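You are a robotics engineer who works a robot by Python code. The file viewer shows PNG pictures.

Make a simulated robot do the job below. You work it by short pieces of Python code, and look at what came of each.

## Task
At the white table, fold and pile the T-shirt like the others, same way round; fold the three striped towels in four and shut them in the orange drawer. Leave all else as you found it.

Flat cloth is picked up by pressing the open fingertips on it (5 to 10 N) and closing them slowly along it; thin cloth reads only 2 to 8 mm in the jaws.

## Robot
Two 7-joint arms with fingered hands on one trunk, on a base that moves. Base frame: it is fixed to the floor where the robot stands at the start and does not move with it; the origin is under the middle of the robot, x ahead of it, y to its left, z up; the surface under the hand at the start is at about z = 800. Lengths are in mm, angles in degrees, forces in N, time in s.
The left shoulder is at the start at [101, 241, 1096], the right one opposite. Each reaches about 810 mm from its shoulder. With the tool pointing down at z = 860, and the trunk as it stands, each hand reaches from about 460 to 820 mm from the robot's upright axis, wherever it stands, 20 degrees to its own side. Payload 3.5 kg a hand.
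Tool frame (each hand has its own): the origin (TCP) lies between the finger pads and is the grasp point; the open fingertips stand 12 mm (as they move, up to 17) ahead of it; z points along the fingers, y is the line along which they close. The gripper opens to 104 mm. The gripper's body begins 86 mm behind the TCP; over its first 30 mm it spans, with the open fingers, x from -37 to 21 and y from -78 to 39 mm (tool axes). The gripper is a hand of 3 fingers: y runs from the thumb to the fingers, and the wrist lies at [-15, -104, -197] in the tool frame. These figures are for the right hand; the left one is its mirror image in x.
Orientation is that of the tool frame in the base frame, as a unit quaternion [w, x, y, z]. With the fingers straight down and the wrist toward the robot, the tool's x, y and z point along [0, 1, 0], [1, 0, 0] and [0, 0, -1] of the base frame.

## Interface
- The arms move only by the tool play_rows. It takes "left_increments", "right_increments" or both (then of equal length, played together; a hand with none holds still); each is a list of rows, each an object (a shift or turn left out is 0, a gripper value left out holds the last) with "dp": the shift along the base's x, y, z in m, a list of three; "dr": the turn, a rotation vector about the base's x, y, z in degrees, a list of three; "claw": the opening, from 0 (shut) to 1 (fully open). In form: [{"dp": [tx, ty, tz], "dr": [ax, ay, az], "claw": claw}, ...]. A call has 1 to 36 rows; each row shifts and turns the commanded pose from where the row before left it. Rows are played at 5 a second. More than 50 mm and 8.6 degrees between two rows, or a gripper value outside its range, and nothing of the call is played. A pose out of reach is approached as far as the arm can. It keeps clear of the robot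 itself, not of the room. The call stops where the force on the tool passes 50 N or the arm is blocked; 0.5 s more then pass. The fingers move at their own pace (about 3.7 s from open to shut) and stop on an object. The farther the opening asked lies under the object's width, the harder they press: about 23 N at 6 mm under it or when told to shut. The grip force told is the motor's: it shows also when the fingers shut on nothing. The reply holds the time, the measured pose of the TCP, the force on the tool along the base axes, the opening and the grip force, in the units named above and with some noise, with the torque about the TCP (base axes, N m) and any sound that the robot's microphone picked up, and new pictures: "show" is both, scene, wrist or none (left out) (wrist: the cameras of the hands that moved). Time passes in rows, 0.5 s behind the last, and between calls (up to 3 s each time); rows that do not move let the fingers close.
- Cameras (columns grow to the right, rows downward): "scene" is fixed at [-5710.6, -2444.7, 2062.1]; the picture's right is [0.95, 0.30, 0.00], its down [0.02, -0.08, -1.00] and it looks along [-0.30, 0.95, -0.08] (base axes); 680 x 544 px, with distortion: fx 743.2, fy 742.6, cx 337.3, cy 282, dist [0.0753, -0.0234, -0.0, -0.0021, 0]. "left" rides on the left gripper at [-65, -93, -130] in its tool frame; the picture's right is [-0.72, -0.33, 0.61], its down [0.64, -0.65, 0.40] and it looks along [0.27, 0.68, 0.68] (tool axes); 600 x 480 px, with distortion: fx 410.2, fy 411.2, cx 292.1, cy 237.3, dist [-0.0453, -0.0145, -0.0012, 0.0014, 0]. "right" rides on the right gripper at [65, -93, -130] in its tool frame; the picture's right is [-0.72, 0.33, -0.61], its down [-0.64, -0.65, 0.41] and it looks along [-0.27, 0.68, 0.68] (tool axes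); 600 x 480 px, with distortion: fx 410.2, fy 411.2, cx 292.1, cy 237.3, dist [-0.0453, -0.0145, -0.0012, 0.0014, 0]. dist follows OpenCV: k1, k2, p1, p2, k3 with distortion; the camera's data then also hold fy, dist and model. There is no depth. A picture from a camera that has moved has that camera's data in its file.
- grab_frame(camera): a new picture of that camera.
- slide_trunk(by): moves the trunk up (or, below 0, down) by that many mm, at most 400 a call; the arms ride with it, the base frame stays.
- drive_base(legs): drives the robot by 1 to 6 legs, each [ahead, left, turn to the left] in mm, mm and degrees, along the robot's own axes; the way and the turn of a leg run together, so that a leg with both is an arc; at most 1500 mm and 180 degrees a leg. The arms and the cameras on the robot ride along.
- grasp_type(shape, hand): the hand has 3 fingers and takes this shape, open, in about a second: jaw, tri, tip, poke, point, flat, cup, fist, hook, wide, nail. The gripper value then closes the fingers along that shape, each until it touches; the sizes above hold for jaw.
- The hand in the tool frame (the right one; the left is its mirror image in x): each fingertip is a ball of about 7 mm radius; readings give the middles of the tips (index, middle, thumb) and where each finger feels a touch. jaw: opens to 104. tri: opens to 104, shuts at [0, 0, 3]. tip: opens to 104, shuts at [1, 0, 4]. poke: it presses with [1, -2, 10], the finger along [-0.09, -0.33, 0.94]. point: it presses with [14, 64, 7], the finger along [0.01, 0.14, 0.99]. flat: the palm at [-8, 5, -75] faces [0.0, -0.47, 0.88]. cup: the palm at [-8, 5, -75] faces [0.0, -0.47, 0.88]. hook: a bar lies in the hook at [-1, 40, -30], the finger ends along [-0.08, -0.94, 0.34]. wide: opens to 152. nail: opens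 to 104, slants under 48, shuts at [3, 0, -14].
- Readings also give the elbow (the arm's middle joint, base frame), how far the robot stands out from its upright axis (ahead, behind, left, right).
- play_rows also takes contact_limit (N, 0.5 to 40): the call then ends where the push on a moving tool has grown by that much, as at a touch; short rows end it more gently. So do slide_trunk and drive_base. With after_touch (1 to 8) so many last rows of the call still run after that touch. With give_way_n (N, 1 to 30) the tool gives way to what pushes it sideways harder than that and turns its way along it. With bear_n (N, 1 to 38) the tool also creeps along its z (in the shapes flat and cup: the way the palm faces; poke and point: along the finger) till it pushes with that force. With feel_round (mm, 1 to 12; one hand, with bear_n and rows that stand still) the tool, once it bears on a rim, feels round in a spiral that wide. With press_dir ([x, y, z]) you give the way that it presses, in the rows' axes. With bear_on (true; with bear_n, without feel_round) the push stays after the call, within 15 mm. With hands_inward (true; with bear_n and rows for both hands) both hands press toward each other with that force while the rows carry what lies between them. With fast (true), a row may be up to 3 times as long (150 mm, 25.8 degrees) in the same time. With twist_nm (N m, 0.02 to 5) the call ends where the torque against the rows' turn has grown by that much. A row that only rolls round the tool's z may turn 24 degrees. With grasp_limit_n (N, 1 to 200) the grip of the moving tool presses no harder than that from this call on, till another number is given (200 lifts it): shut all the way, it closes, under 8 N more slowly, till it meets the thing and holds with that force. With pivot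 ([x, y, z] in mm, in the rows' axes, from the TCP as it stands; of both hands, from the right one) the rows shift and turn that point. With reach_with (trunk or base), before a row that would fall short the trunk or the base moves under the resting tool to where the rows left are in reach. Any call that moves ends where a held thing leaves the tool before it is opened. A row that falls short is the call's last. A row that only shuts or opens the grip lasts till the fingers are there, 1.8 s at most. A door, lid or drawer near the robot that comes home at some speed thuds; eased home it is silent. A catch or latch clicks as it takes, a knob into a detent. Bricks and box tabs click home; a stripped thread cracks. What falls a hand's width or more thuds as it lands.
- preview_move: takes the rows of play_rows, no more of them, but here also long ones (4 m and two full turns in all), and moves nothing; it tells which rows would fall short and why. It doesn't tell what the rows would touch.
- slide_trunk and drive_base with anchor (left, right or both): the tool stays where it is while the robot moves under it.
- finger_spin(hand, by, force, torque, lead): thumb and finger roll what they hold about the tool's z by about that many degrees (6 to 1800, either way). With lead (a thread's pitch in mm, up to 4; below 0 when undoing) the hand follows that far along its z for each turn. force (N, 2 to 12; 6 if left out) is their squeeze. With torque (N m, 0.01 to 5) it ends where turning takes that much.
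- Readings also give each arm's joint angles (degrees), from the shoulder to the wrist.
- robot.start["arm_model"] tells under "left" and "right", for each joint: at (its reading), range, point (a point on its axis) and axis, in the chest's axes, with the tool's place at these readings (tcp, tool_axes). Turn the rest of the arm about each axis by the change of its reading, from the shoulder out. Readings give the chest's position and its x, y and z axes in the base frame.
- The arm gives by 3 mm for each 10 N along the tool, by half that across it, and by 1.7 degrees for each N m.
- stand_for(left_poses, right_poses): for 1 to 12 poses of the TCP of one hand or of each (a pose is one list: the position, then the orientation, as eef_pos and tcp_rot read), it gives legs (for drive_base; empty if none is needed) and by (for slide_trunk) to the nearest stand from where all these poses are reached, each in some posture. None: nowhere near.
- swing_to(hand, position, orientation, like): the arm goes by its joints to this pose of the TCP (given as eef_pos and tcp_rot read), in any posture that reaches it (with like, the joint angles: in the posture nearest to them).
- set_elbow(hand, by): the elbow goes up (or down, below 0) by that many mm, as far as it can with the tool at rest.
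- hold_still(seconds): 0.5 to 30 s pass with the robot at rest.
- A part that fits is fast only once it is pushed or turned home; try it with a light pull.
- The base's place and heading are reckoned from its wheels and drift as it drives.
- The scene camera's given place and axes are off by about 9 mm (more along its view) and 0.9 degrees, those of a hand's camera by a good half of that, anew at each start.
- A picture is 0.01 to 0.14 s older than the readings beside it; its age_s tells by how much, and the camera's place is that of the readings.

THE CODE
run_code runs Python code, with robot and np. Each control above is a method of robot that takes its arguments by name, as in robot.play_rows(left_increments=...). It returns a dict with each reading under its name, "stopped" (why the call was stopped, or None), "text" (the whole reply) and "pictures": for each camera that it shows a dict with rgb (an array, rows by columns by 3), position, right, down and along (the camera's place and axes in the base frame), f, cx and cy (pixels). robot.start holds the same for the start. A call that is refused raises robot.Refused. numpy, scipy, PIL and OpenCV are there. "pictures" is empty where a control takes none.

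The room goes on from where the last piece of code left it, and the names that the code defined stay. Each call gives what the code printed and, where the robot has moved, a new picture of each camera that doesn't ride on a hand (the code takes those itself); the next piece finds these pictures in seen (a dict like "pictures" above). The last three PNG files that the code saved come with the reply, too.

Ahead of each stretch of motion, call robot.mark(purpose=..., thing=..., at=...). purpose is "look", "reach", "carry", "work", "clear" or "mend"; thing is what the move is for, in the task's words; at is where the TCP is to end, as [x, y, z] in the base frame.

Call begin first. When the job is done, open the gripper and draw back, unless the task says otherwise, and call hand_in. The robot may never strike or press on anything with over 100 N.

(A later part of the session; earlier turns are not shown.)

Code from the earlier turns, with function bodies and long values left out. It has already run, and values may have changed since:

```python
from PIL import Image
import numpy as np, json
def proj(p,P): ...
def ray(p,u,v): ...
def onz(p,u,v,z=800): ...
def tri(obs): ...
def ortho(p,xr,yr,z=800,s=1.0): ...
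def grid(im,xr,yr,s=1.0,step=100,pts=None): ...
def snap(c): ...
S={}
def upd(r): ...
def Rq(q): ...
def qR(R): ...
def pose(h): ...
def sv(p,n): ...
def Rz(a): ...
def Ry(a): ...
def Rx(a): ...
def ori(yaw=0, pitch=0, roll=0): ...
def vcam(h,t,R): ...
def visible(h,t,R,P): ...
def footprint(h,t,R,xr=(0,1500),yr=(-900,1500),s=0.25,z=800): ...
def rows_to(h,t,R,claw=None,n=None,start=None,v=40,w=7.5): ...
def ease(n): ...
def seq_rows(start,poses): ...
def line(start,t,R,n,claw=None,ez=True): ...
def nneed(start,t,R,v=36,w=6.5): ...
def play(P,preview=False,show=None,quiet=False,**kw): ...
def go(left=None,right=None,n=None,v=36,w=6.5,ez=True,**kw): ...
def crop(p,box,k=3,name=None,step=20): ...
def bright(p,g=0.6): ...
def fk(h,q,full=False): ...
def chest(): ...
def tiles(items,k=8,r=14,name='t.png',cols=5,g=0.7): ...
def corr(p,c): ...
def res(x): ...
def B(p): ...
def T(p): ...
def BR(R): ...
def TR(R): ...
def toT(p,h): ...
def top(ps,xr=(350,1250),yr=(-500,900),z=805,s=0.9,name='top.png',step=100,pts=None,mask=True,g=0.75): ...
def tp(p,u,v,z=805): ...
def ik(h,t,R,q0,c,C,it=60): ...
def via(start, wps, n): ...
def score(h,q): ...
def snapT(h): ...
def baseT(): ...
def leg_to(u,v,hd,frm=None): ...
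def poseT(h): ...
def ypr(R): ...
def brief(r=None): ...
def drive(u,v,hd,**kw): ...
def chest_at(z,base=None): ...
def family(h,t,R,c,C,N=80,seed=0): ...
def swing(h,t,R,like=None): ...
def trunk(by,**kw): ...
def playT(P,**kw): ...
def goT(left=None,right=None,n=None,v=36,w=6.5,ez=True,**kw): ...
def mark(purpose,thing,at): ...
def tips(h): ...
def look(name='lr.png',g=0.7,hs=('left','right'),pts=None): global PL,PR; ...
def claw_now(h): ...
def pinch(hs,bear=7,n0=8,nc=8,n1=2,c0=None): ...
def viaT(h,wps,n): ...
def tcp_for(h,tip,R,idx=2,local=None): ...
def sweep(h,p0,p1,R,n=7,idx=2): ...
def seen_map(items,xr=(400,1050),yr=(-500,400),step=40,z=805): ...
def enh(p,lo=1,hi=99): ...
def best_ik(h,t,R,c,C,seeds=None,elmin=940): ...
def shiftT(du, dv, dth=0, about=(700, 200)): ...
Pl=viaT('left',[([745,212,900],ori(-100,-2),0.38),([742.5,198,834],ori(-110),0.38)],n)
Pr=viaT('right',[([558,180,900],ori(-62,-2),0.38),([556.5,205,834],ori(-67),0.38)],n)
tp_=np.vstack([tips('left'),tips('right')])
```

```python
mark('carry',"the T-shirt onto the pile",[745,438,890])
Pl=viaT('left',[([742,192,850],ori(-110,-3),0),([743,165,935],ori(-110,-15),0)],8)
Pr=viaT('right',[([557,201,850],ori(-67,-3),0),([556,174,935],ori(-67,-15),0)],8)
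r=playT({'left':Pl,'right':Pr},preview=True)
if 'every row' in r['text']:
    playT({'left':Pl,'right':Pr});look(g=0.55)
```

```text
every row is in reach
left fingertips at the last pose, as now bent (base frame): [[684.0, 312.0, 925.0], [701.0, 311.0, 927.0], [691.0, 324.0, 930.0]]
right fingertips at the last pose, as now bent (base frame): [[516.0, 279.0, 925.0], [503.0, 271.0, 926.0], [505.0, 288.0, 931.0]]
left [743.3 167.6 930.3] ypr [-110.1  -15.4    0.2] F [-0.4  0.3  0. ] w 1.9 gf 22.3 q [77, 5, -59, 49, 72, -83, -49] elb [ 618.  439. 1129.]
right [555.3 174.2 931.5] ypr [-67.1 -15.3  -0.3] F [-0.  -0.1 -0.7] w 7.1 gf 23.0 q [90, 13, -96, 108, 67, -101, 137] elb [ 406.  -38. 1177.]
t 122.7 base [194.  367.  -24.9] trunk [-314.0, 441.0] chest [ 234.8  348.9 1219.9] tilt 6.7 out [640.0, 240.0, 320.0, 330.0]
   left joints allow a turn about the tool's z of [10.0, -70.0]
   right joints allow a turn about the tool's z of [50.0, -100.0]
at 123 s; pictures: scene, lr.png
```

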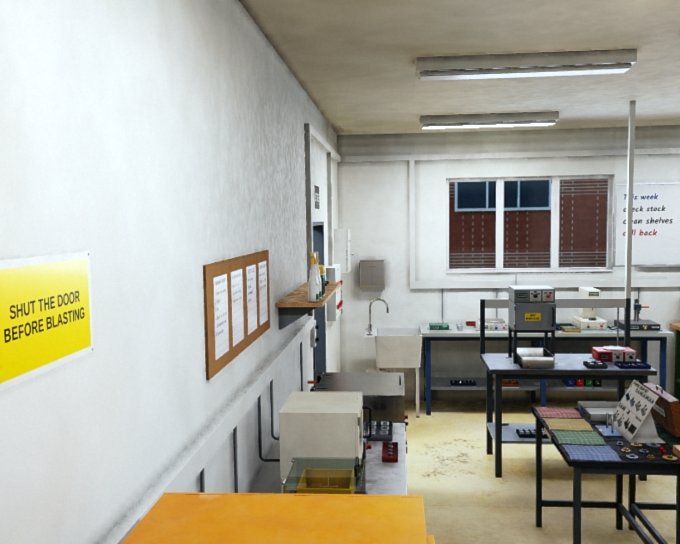

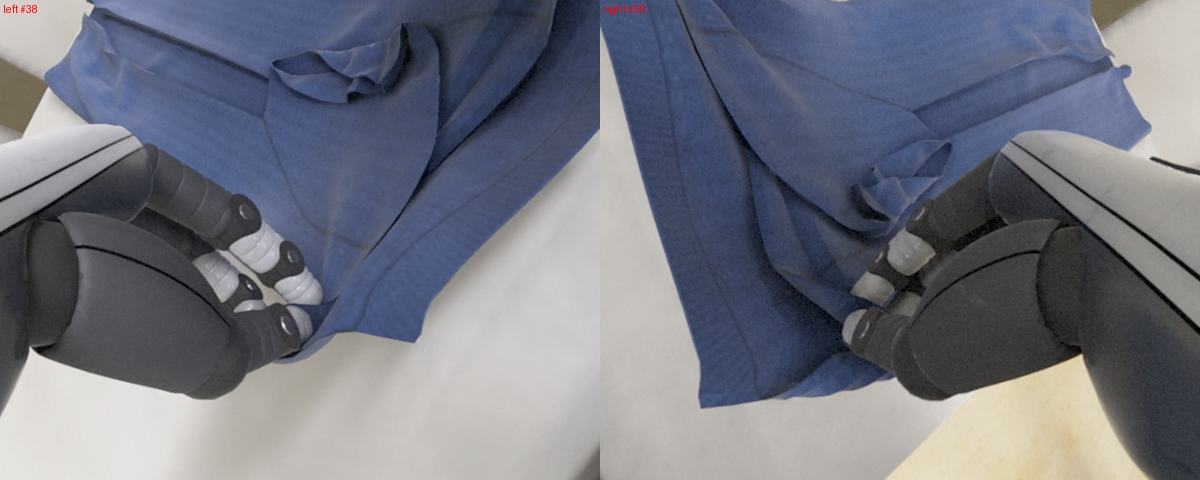

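```python
crop(enh(PL),(240,240,440,390),5,'a.png');crop(enh(PR),(130,240,330,420),5,'b.png');print(S['left_fingertips'],S['right_fingertips']);print(r['text'][:0]);print({k:v for k,v in S.items() if 'touch' in k or 'feel' in k})
```

```text
[[-11.3, 8.5, 3.5], [10.8, 5.9, 2.2], [-2.4, -2.1, 1.0]] [[5.3, 10.2, 3.1], [-10.3, 9.5, 1.9], [0.7, -3.8, 0.9]]

{}
at 123 s; pictures: a.png, b.png
```

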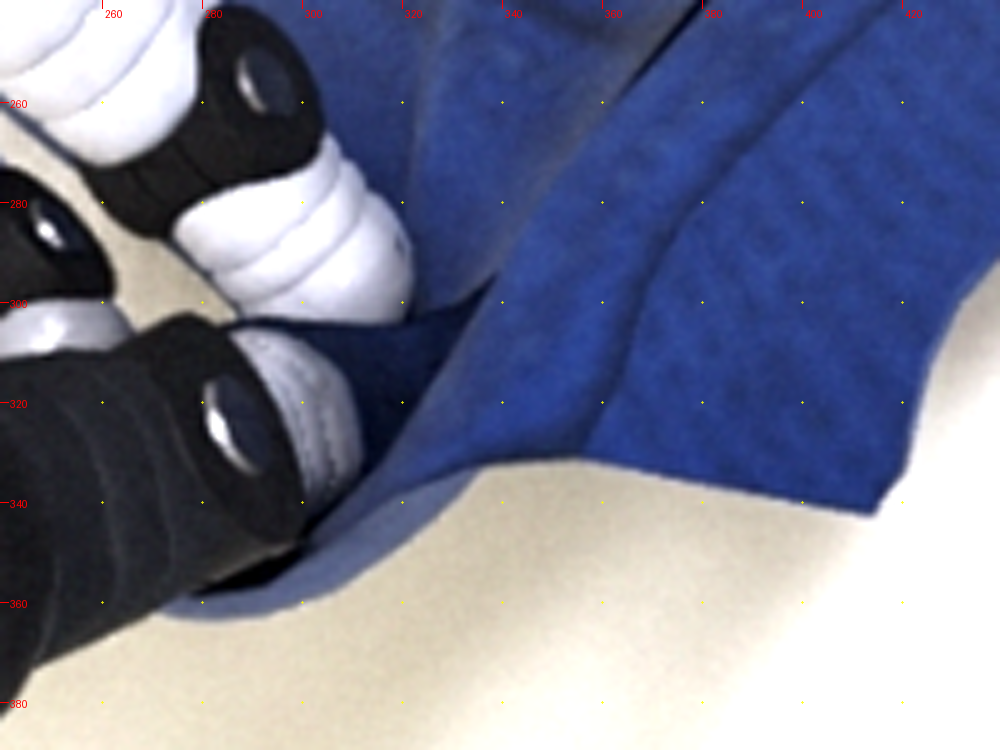

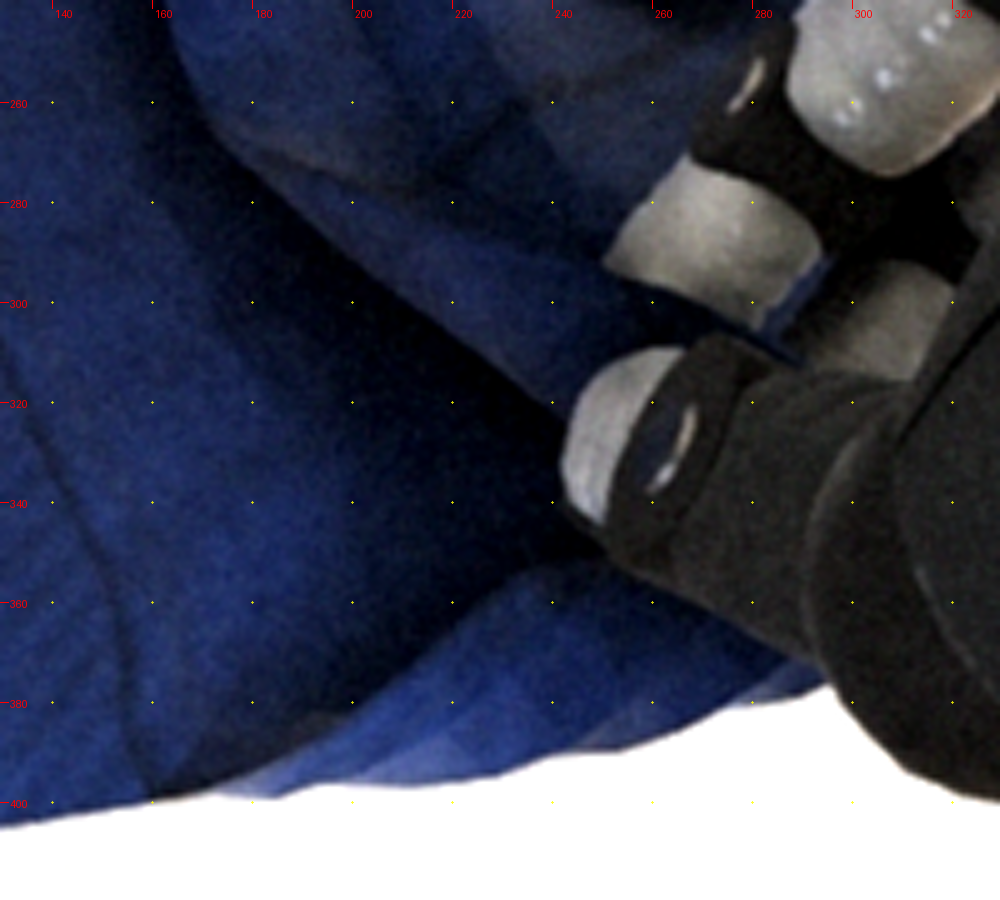

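```python
trunk(345)
look(g=0.55)
```

```text
left [ 743.6  167.3 1084. ] ypr [-110.1  -15.4    0.1] F [-0.2  0.6 -0.4] w 1.9 gf 23.2 q [79, -6, -59, 20, 75, -79, -64] elb [ 569.  398. 1324.]
right [ 555.1  173.7 1085.5] ypr [-67.1 -15.3  -0.3] F [-0.2  0.  -0.2] w 5.5 gf 23.1 q [86, 12, -97, 101, 67, -98, 132] elb [ 380.  -24. 1341.]
t 125.4 base [194.  367.  -24.9] trunk [-469.0, 285.0] chest [ 207.6  361.4 1374.8] tilt 1.9 out [640.0, 240.0, 300.0, 330.0]
   left hand out of reach, approached as far as the arm can row 1
at 126 s; pictures: scene, lr.png
```

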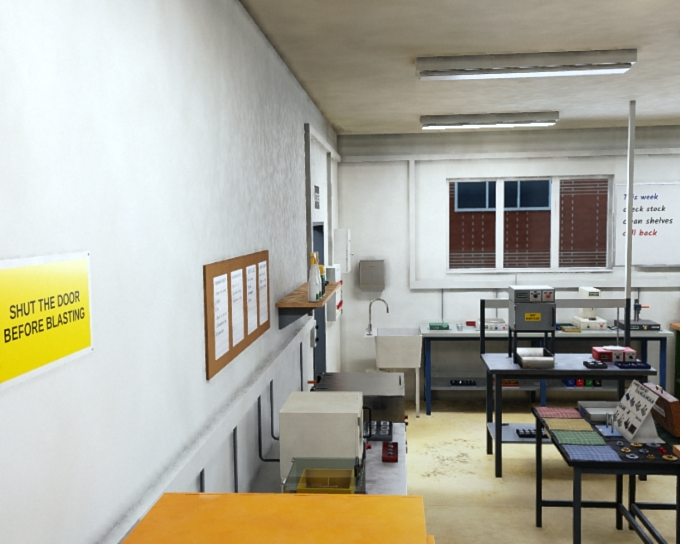

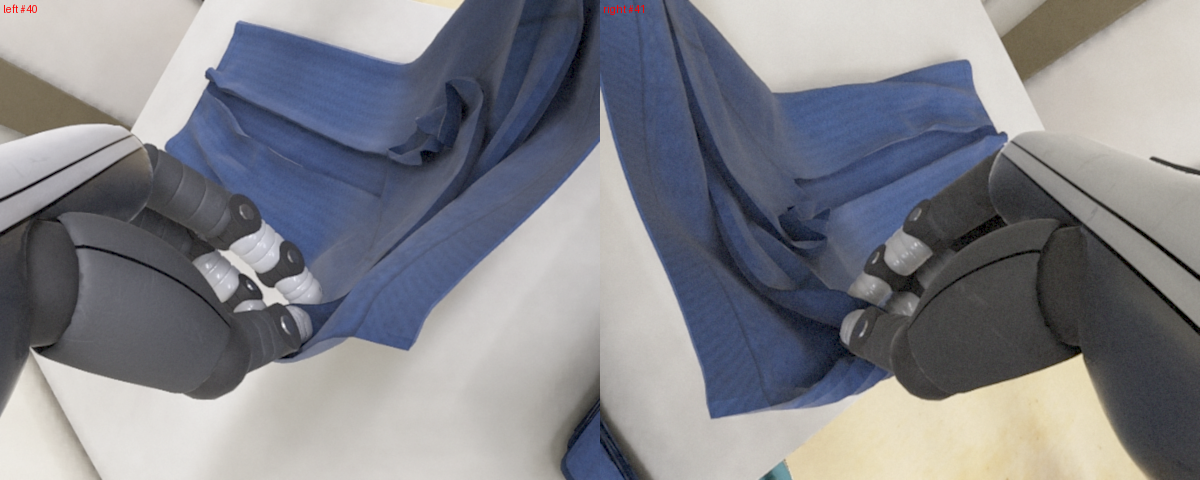

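```python
SEP=188.6
def pair(m,psi,pitch=0,sep=None,yl=-18,yr=25,claw=0):
    sep=SEP if sep is None else sep;m=np.array(m,float);d=Rz(psi).apply([0,sep/2,0])
    return {'left':(m+d,ori(psi+yl,pitch),claw),'right':(m-d,ori(psi+yr,pitch),claw)}
def pair_path(states,n,ez=True,**kw):
    # states: list of (u,v,z,psi,pitch), the first being the present one
    from scipy.interpolate import CubicSpline
    A=np.array(states,float);dd=np.diff(A,axis=0)
    d=np.r_[0,np.cumsum(np.maximum(np.linalg.norm(dd[:,:3],axis=1),np.linalg.norm(dd[:,3:5],axis=1)*5.5)+1e-3)]
    cs=CubicSpline(d,A,bc_type='natural');ss=(ease(n) if ez else np.linspace(0,1,n+1))[1:]*d[-1]
    out={'left':[],'right':[]}
    for s in ss:
        a=cs(s);k2=dict(kw)
        if len(a)>5:k2['sep']=a[5]
        q=pair(a[:3],a[3],a[4],**k2)
        for h in out:out[h].append(q[h])
    return out
def pair_now():
    (a,Ra),(b,Rb)=poseT('left'),poseT('right');d=a-b;m=(a+b)/2
    return [m[0],m[1],m[2],np.degrees(np.arctan2(-d[0],d[1])),(ypr(Ra)[1]+ypr(Rb)[1])/2]
def safe(P,**kw):
    import io,contextlib
    for h,p in P.items():
        for a in seq_rows(poseT(h),p):
            assert np.linalg.norm(a['dp'])<0.0499 and np.linalg.norm(a['dr'])<8.55,(h,a)
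    with contextlib.redirect_stdout(io.StringIO()): r=playT(P,preview=True)
    if 'every row' not in r['text']: print('NOT PLAYED:',r['text']);raise RuntimeError('out of reach')
    return playT(P,**kw)
safe(pair_path([pair_now(),[630,200,1270,-82,-15]],9))
trunk(210)
look(g=0.55)
```

```text
left [ 722.9  213.2 1271. ] ypr [-99.9 -14.9   0. ] F [-0.3  0.5 -0.2] w 1.9 gf 23.4 q [90, 12, -58, 58, 83, -96, -31] elb [ 616.  483. 1379.]
right [ 536.8  187.  1270.8] ypr [-56.9 -15.1  -0.1] F [-0.2  0.3 -0.7] w 5.5 gf 23.2 q [114, 14, -92, 105, 94, -100, 121] elb [ 357.  -22. 1488.]
t 128.3 base [193.9 367.  -24.9] trunk [-469.0, 285.0] chest [ 207.2  361.3 1374.9] tilt 1.9 out [600.0, 240.0, 360.0, 330.0]
   left joints allow a turn about the tool's z of [20.0, -120.0]
   right joints allow a turn about the tool's z of [100.0, -220.0]
left [ 723.1  213.  1480.5] ypr [-99.9 -14.9   0. ] F [-0.   0.7 -0.3] w 1.9 gf 22.7 q [82, 4, -38, 52, 63, -105, -37] elb [ 593.  454. 1567.]
right [ 536.7  186.8 1480.3] ypr [-56.8 -15.2  -0.2] F [-0.2 -0.4 -0.6] w 5.5 gf 23.4 q [97, 12, -76, 103, 81, -115, 118] elb [ 369.  -19. 1628.]
t 131.8 base [194.  367.  -24.9] trunk [-679.0, 75.0] chest [ 197.2  366.1 1584.8] tilt 0.1 out [600.0, 240.0, 320.0, 330.0]
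at 133 s; pictures: scene, lr.png
```

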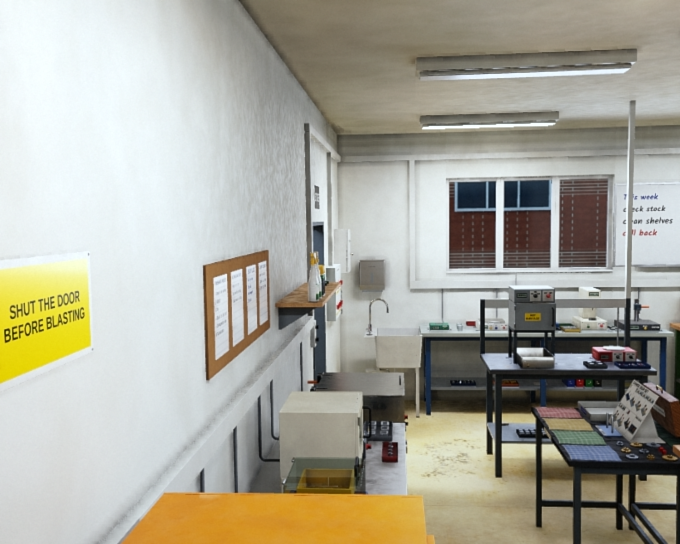

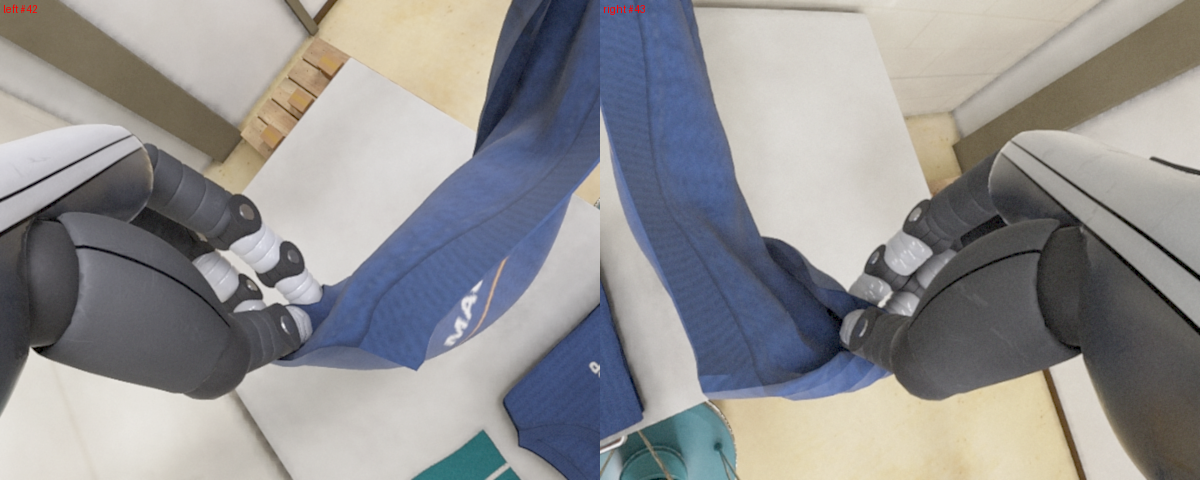

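```python
for pit in(0,10,20):
    P=pair_path([pair_now()+[188.6],[670,190,1530,-56,(pit-15)/2,190],[727,185,1570,-25,pit,194]],14)
    print(pit);r=playT(P,preview=True)
```

```text
0
every row is in reach
left fingertips at the last pose, as now bent (base frame): [[692.0, 415.0, 1567.0], [702.0, 434.0, 1568.0], [689.0, 428.0, 1569.0]]
right fingertips at the last pose, as now bent (base frame): [[659.0, 248.0, 1567.0], [663.0, 231.0, 1567.0], [646.0, 240.0, 1569.0]]
10
every row is in reach
left fingertips at the last pose, as now bent (base frame): [[692.0, 415.0, 1568.0], [702.0, 434.0, 1570.0], [689.0, 428.0, 1569.0]]
right fingertips at the last pose, as now bent (base frame): [[659.0, 248.0, 1569.0], [663.0, 231.0, 1569.0], [646.0, 239.0, 1569.0]]
20
every row is in reach
left fingertips at the last pose, as now bent (base frame): [[693.0, 414.0, 1569.0], [702.0, 434.0, 1571.0], [689.0, 428.0, 1569.0]]
right fingertips at the last pose, as now bent (base frame): [[660.0, 248.0, 1571.0], [663.0, 231.0, 1571.0], [646.0, 239.0, 1568.0]]
at 134 s; pictures: scene
```

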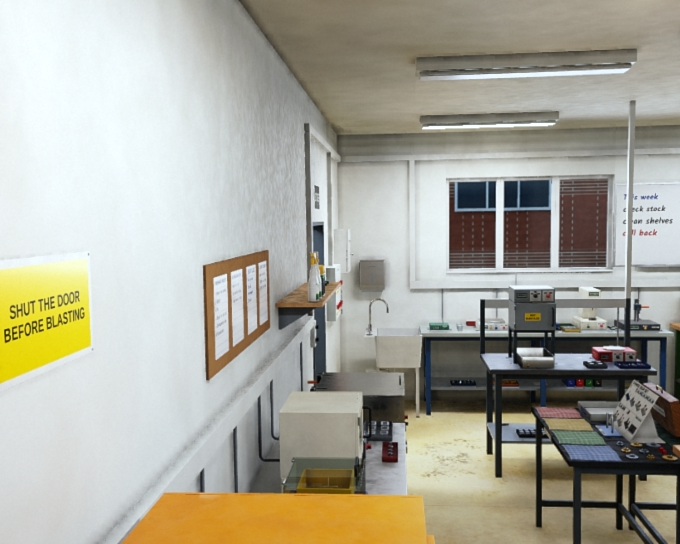

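```python
P=pair_path([pair_now()+[188.6],[670,190,1530,-56,-10,190],[727,185,1570,-25,-6,194]],16)
safe(P);SEP=194
drive(60,365,0)
look(g=0.6)
top([PR,PL],xr=(350,1250),yr=(-100,900),z=805,s=0.9,g=0.6,step=50)
```

```text
left [ 767.4  272.3 1570.1] ypr [-43.3  -6.1  -0.2] F [ 0.5  0.1 -0.4] w 1.7 gf 22.5 q [89, 20, -45, 72, 59, -103, 20] elb [ 615.  532. 1600.]
right [ 686.1   96.8 1569.3] ypr [-0.1 -5.9  0. ] F [-0.6 -0.1 -0.1] w 5.5 gf 22.8 q [106, 12, -77, 62, 83, -83, 26] elb [ 360.  -14. 1673.]
t 138.0 base [194.  367.  -24.9] trunk [-679.0, 75.0] chest [ 197.   366.  1585.2] tilt 0.1 out [610.0, 240.0, 400.0, 350.0]
   left joints allow a turn about the tool's z of [60.0, -90.0]
   right joints allow a turn about the tool's z of [70.0, -40.0]
left [ 619.1  518.1 1569.9] ypr [-18.5  -6.1  -0.2] F [ 0.5 -0.  -0.4] w 1.5 gf 23.3 q [89, 20, -45, 72, 59, -102, 20] elb [ 372.  691. 1600.]
right [ 618.9  324.6 1569.7] ypr [24.6 -5.8  0.1] F [ 0.   0.  -0.4] w 5.2 gf 23.1 q [106, 12, -77, 62, 83, -83, 26] elb [ 369.   87. 1673.]
t 140.7 base [ 62.5 364.8   0.1] trunk [-679.0, 75.0] chest [  62.1  363.8 1585.2] tilt 0.1 out [620.0, 240.0, 400.0, 350.0]
at 142 s; pictures: scene, lr.png, top.png
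```

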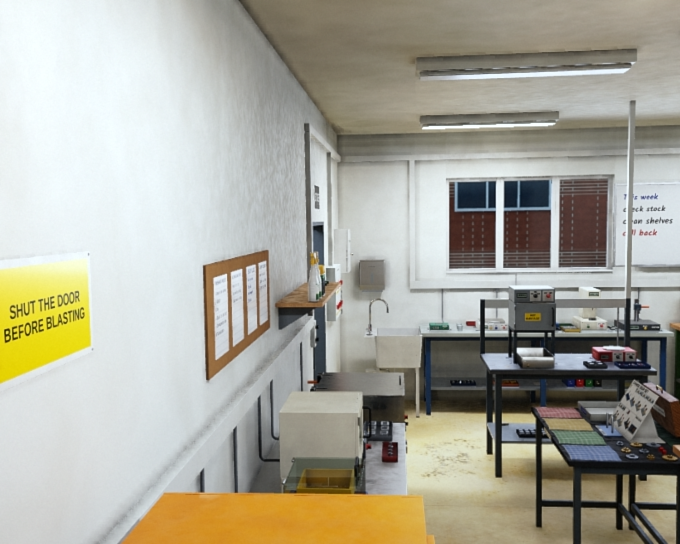

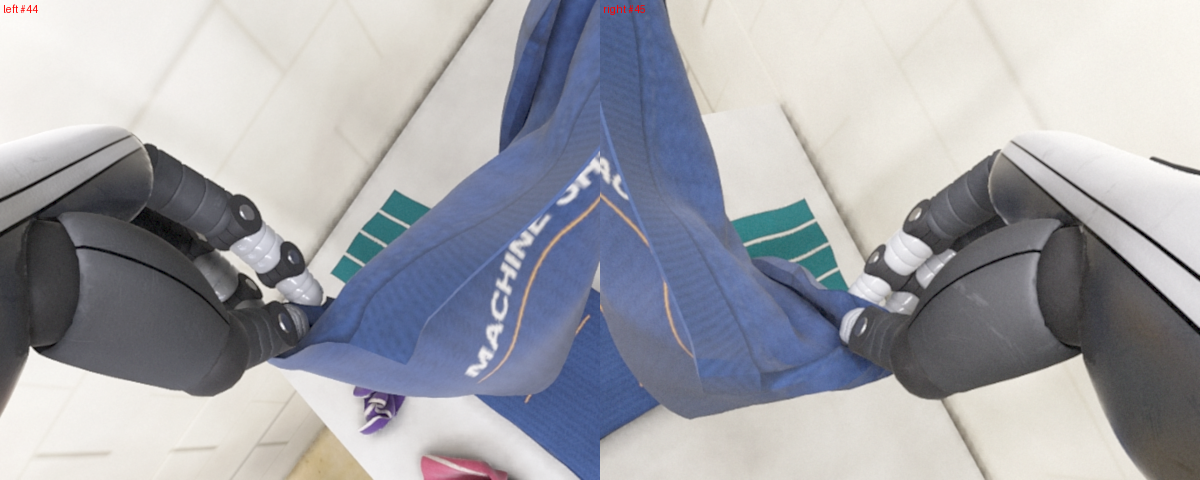

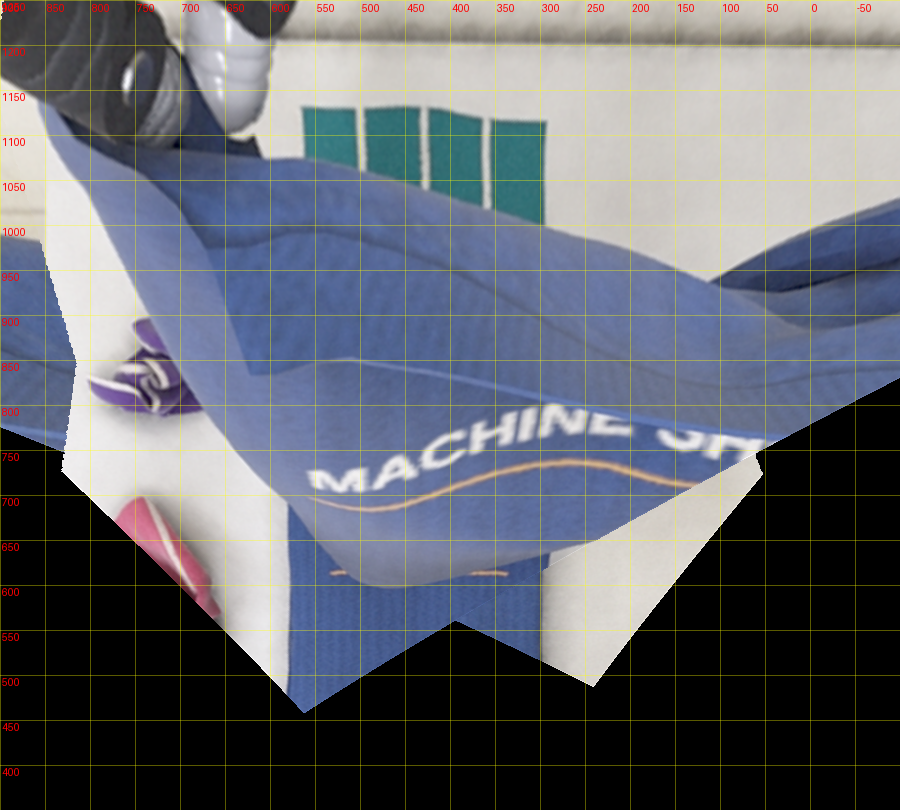

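```python
shiftT(-4,6)
s0=pair_now()
A_=pair_path([s0,[730,436,1568,0,18],[808,438,1548,0,36]],10)
B_=pair_path([[808,438,1548,0,36],[770,438,1505,0,30],[620,438,1355,0,5],[520,438,1255,0,-10]],16)
P={h:A_[h]+B_[h] for h in A_}
r=playT(P,preview=True)
```

```text
every row is in reach
left fingertips at the last pose, as now bent (base frame): [[401.0, 612.0, 1250.0], [402.0, 635.0, 1252.0], [394.0, 623.0, 1254.0]]
right fingertips at the last pose, as now bent (base frame): [[442.0, 446.0, 1250.0], [453.0, 432.0, 1251.0], [434.0, 434.0, 1255.0]]
at 145 s; pictures: scene
```

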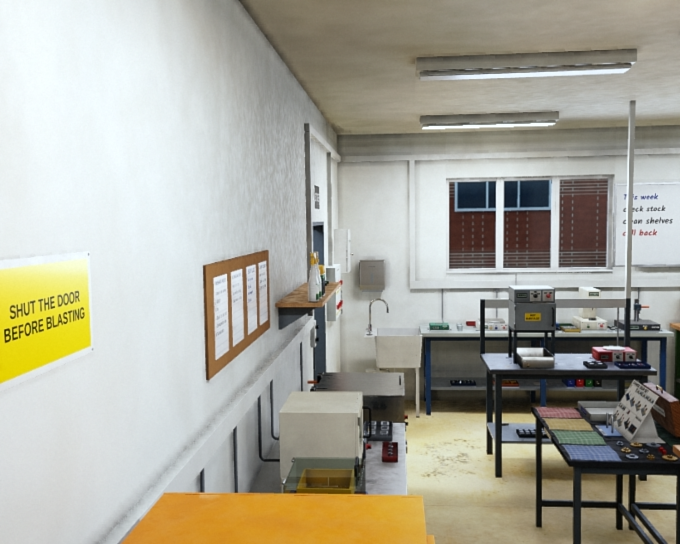

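```python
P={h:A_[h]+[A_[h][-1]]*4+B_[h] for h in A_}
safe(P)
look(g=0.6)
top([PL],xr=(350,1000),yr=(100,800),z=866,s=1.2,g=0.6,step=50,name='a.png');top([PR],xr=(350,1000),yr=(100,800),z=866,s=1.2,g=0.6,step=50,name='b.png')
```

```text
left [ 518.6  535.3 1254.8] ypr [-17.8 -10.    0.1] F [ 0.1 -0.1 -0.1] w 0.6 gf 22.8 q [45, 36, -52, 105, 42, -81, 34] elb [ 270.  771. 1416.]
right [ 519.4  341.4 1254.7] ypr [24.9 -9.7  0.1] F [ 0.4  0.7 -0.1] w 5.2 gf 23.3 q [74, 22, -91, 94, 53, -67, 54] elb [ 355.   43. 1503.]
t 151.3 base [ 58.5 370.8   0.1] trunk [-679.0, 75.0] chest [  57.   370.  1584.8] tilt 0.1 out [520.0, 240.0, 480.0, 390.0]
   left joints allow a turn about the tool's z of [120.0, -150.0]
   right joints allow a turn about the tool's z of [110.0, -100.0]
at 152 s; pictures: scene, lr.png, a.png, b.png
```

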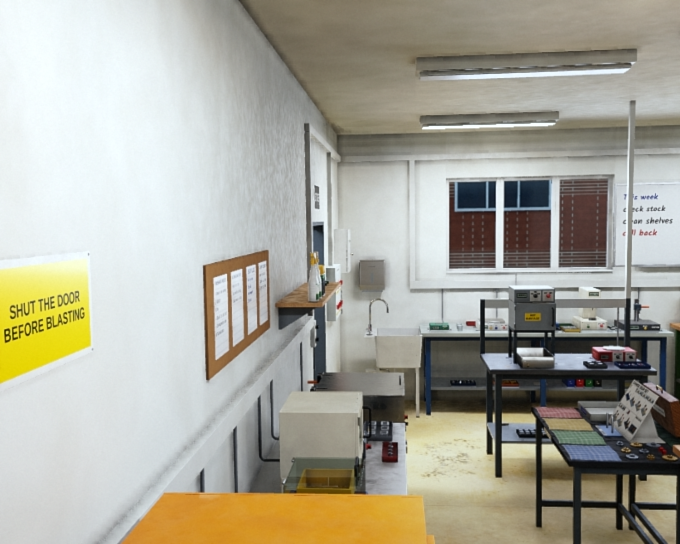

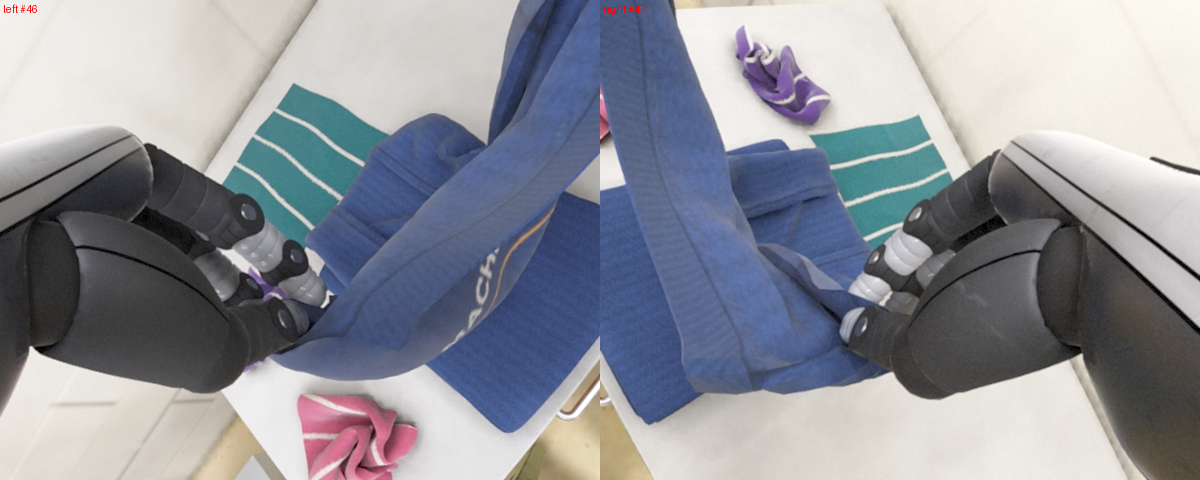

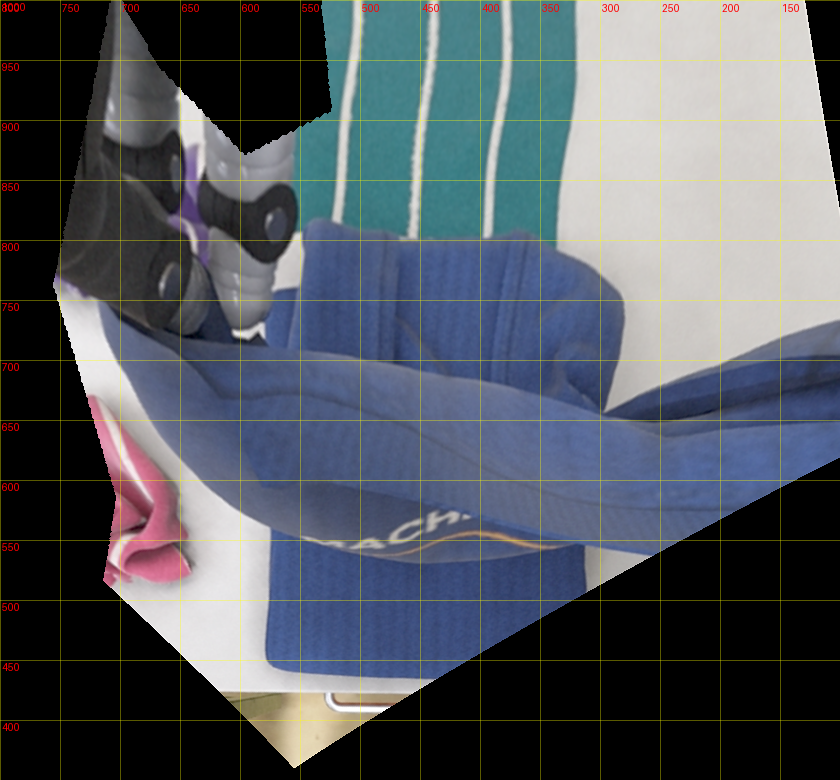

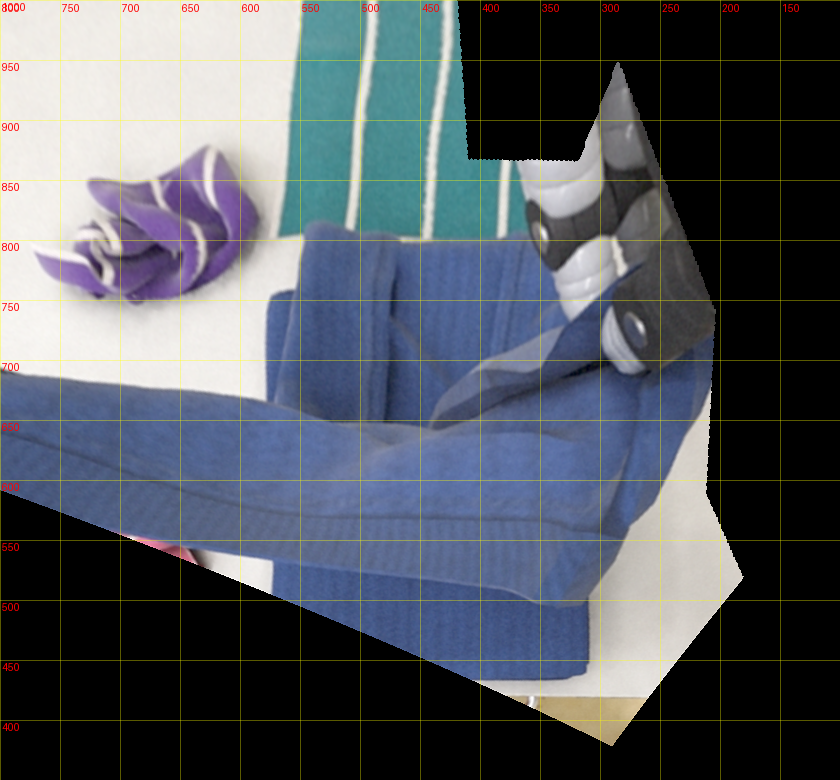

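```python
crop(enh(PL),(240,240,440,390),4,'a.png')
safe(pair_path([pair_now(),[450,448,1214,0,-14]],5))
look(g=0.6)
I=[np.array(top([p],xr=(380,900),yr=(200,680),z=868,s=1.3,g=0.6,step=50,name=None)) for p in(PL,PR)];Image.fromarray(np.hstack(I)).save('b.png')
```

```text
left [ 449.9  545.4 1214.2] ypr [-18.2 -13.9  -0.1] F [ 0.5  0.3 -0.2] w 0.6 gf 23.1 q [36, 42, -54, 114, 39, -81, 38] elb [ 231.  796. 1402.]
right [ 449.4  351.4 1214.5] ypr [ 25.2 -14.3  -0.1] F [ 0.2 -0.3 -0.1] w 5.2 gf 23.0 q [69, 21, -95, 102, 48, -71, 63] elb [ 349.   46. 1480.]
t 153.7 base [ 58.5 370.8   0.1] trunk [-679.0, 75.0] chest [  57.1  370.1 1585.8] tilt 0.1 out [460.0, 240.0, 500.0, 380.0]
   left joints allow a turn about the tool's z of [190.0, -50.0]
   right joints allow a turn about the tool's z of [120.0, -120.0]
at 155 s; pictures: scene, a.png, lr.png, b.png
```

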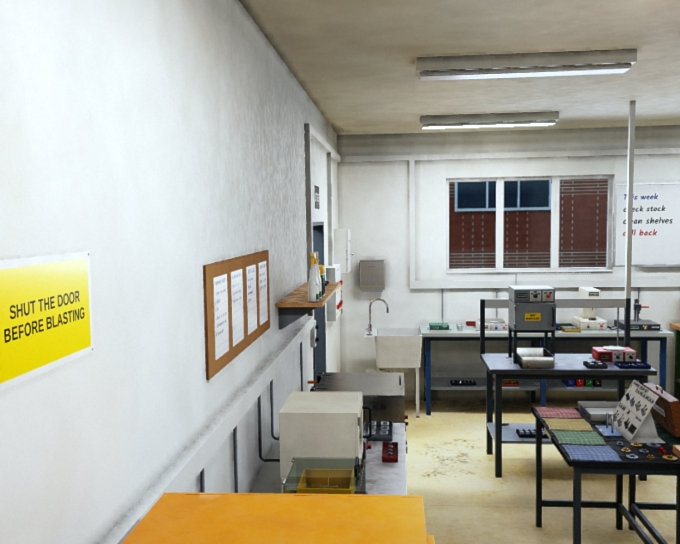

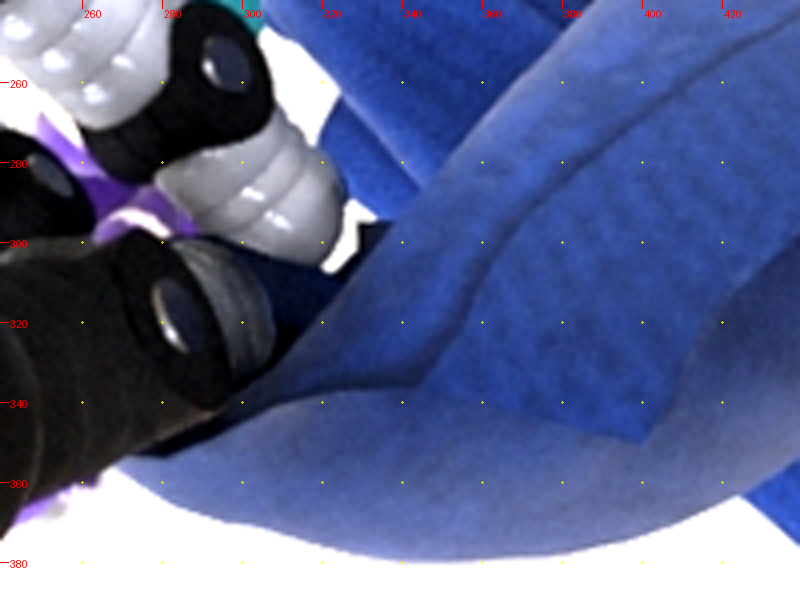

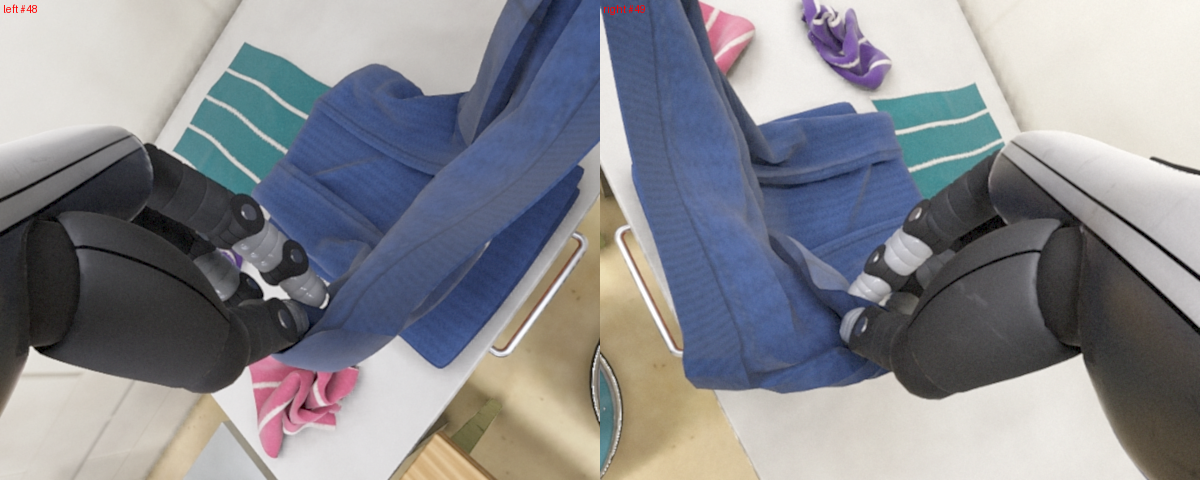

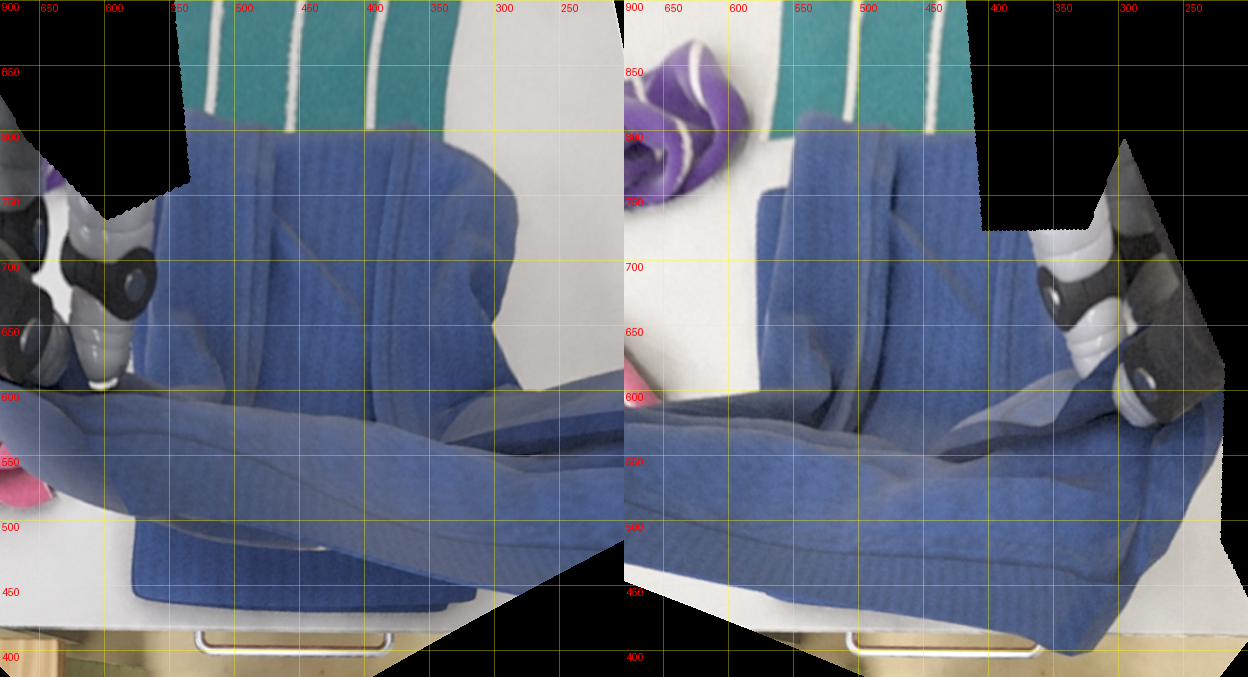

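```python
def two(name='b.png',xr=(380,900),yr=(200,680),z=868,s=1.3,g=0.6,pts=None):
    I=[np.array(top([p],xr=xr,yr=yr,z=z,s=s,g=g,step=50,name=None,pts=pts,mask=False)) for p in(PL,PR)];Image.fromarray(np.hstack(I)).save(name)
safe(pair_path([pair_now(),[452,458,1325,0,-14]],7))
look(g=0.6);two()
```

```text
left [ 452.2  554.7 1325.5] ypr [-18.2 -13.9  -0.1] F [ 0.2 -0.5 -0.4] w 0.6 gf 22.8 q [47, 44, -46, 122, 53, -96, 40] elb [ 261.  803. 1440.]
right [ 452.2  360.5 1325.2] ypr [ 24.8 -13.9  -0. ] F [ 0.1 -0.4 -0.9] w 5.2 gf 22.7 q [80, 21, -87, 108, 60, -81, 63] elb [ 365.   48. 1536.]
t 156.4 base [ 58.5 370.8   0.1] trunk [-679.0, 75.0] chest [  57.1  370.1 1584.5] tilt 0.1 out [460.0, 240.0, 510.0, 380.0]
   left joints allow a turn about the tool's z of [200.0, -150.0]
   right joints allow a turn about the tool's z of [130.0, -140.0]
at 158 s; pictures: scene, lr.png, b.png
```

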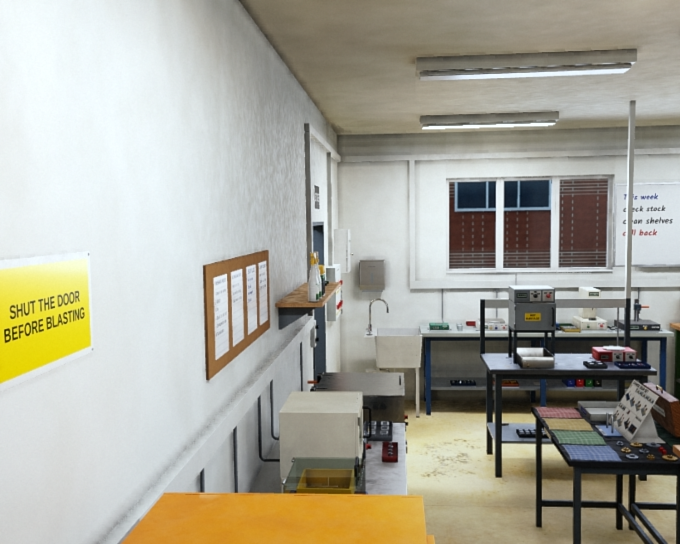

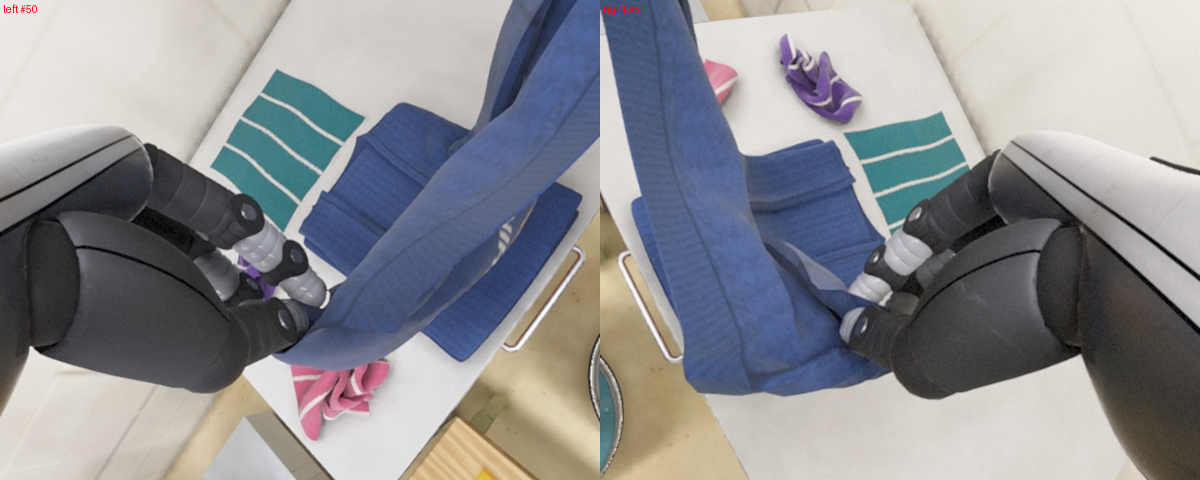

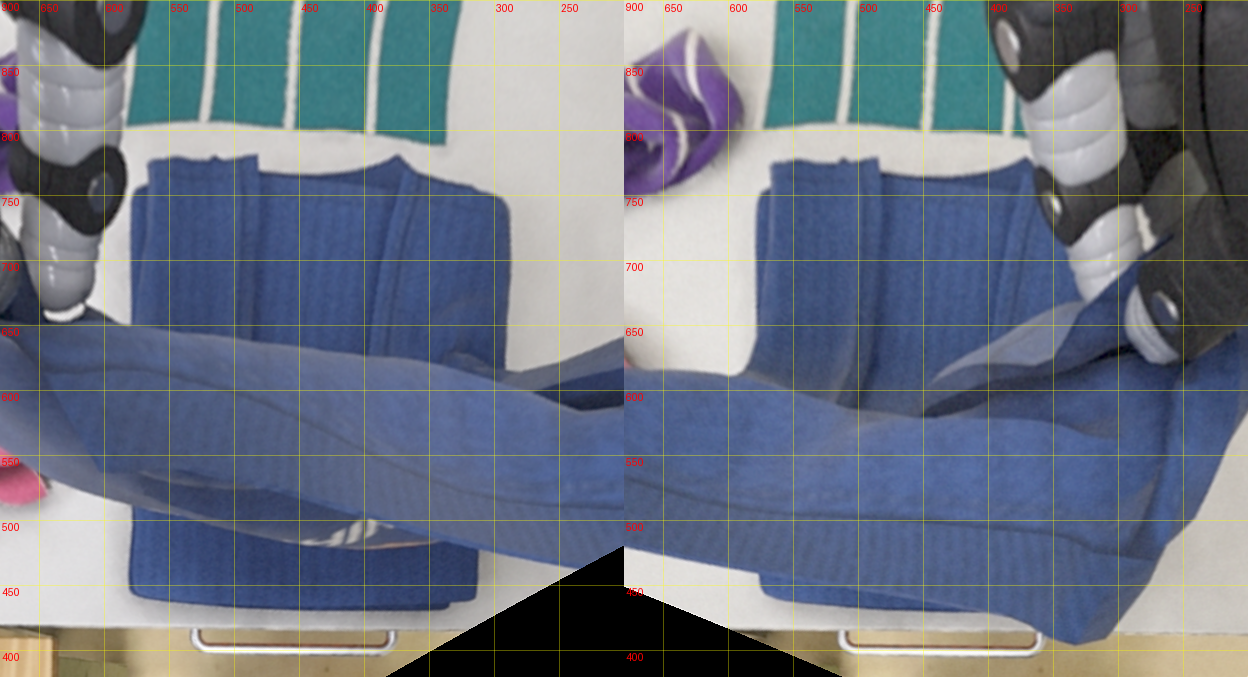

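```python
P1=pair_path([pair_now(),[446,446,1205,0,-14]],6)
P2=pair_path([[446,446,1205,0,-14],[520,443,1172,0,-10],[600,441,1105,0,-6]],9)
safe({h:P1[h]+P2[h] for h in P1})
look('lr1.png',g=0.6)
trunk(-400,anchor='both')
look(g=0.6);two()
```

```text
left [ 600.4  538.2 1105.2] ypr [-17.9  -6.2  -0. ] F [0.  0.1 0.6] w 0.6 gf 23.0 q [43, 22, -56, 62, 38, -50, 17] elb [ 284.  700. 1383.]
right [ 599.9  344.  1105.1] ypr [25.3 -6.2 -0.1] F [-0.6  0.   0.2] w 5.2 gf 23.0 q [61, 5, -94, 47, 54, -38, 33] elb [ 340.  132. 1435.]
t 161.6 base [ 58.5 370.8   0.1] trunk [-679.0, 75.0] chest [  57.1  370.1 1584.9] tilt 0.1 out [600.0, 240.0, 410.0, 300.0]
   left joints allow a turn about the tool's z of [40.0, -80.0]
   right joints allow a turn about the tool's z of [50.0, -10.0]
left [ 600.4  538.1 1105. ] ypr [-17.9  -6.1   0.1] F [ 0.1 -0.1  0.2] w 0.6 gf 22.9 q [82, 30, -41, 100, 59, -107, 31] elb [ 395.  745. 1130.]
right [ 600.7  344.  1104.9] ypr [25.3 -6.2 -0.2] F [-0.4 -0.2 -0.2] w 5.2 gf 22.6 q [106, 20, -77, 89, 76, -84, 44] elb [ 417.   53. 1232.]
t 169.0 base [ 58.5 370.8   0.1] trunk [-279.0, 475.0] chest [ 108.7  370.  1186.3] tilt 8.3 out [600.0, 240.0, 450.0, 380.0]
at 169 s; pictures: scene, lr1.png, lr.png, b.png
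```

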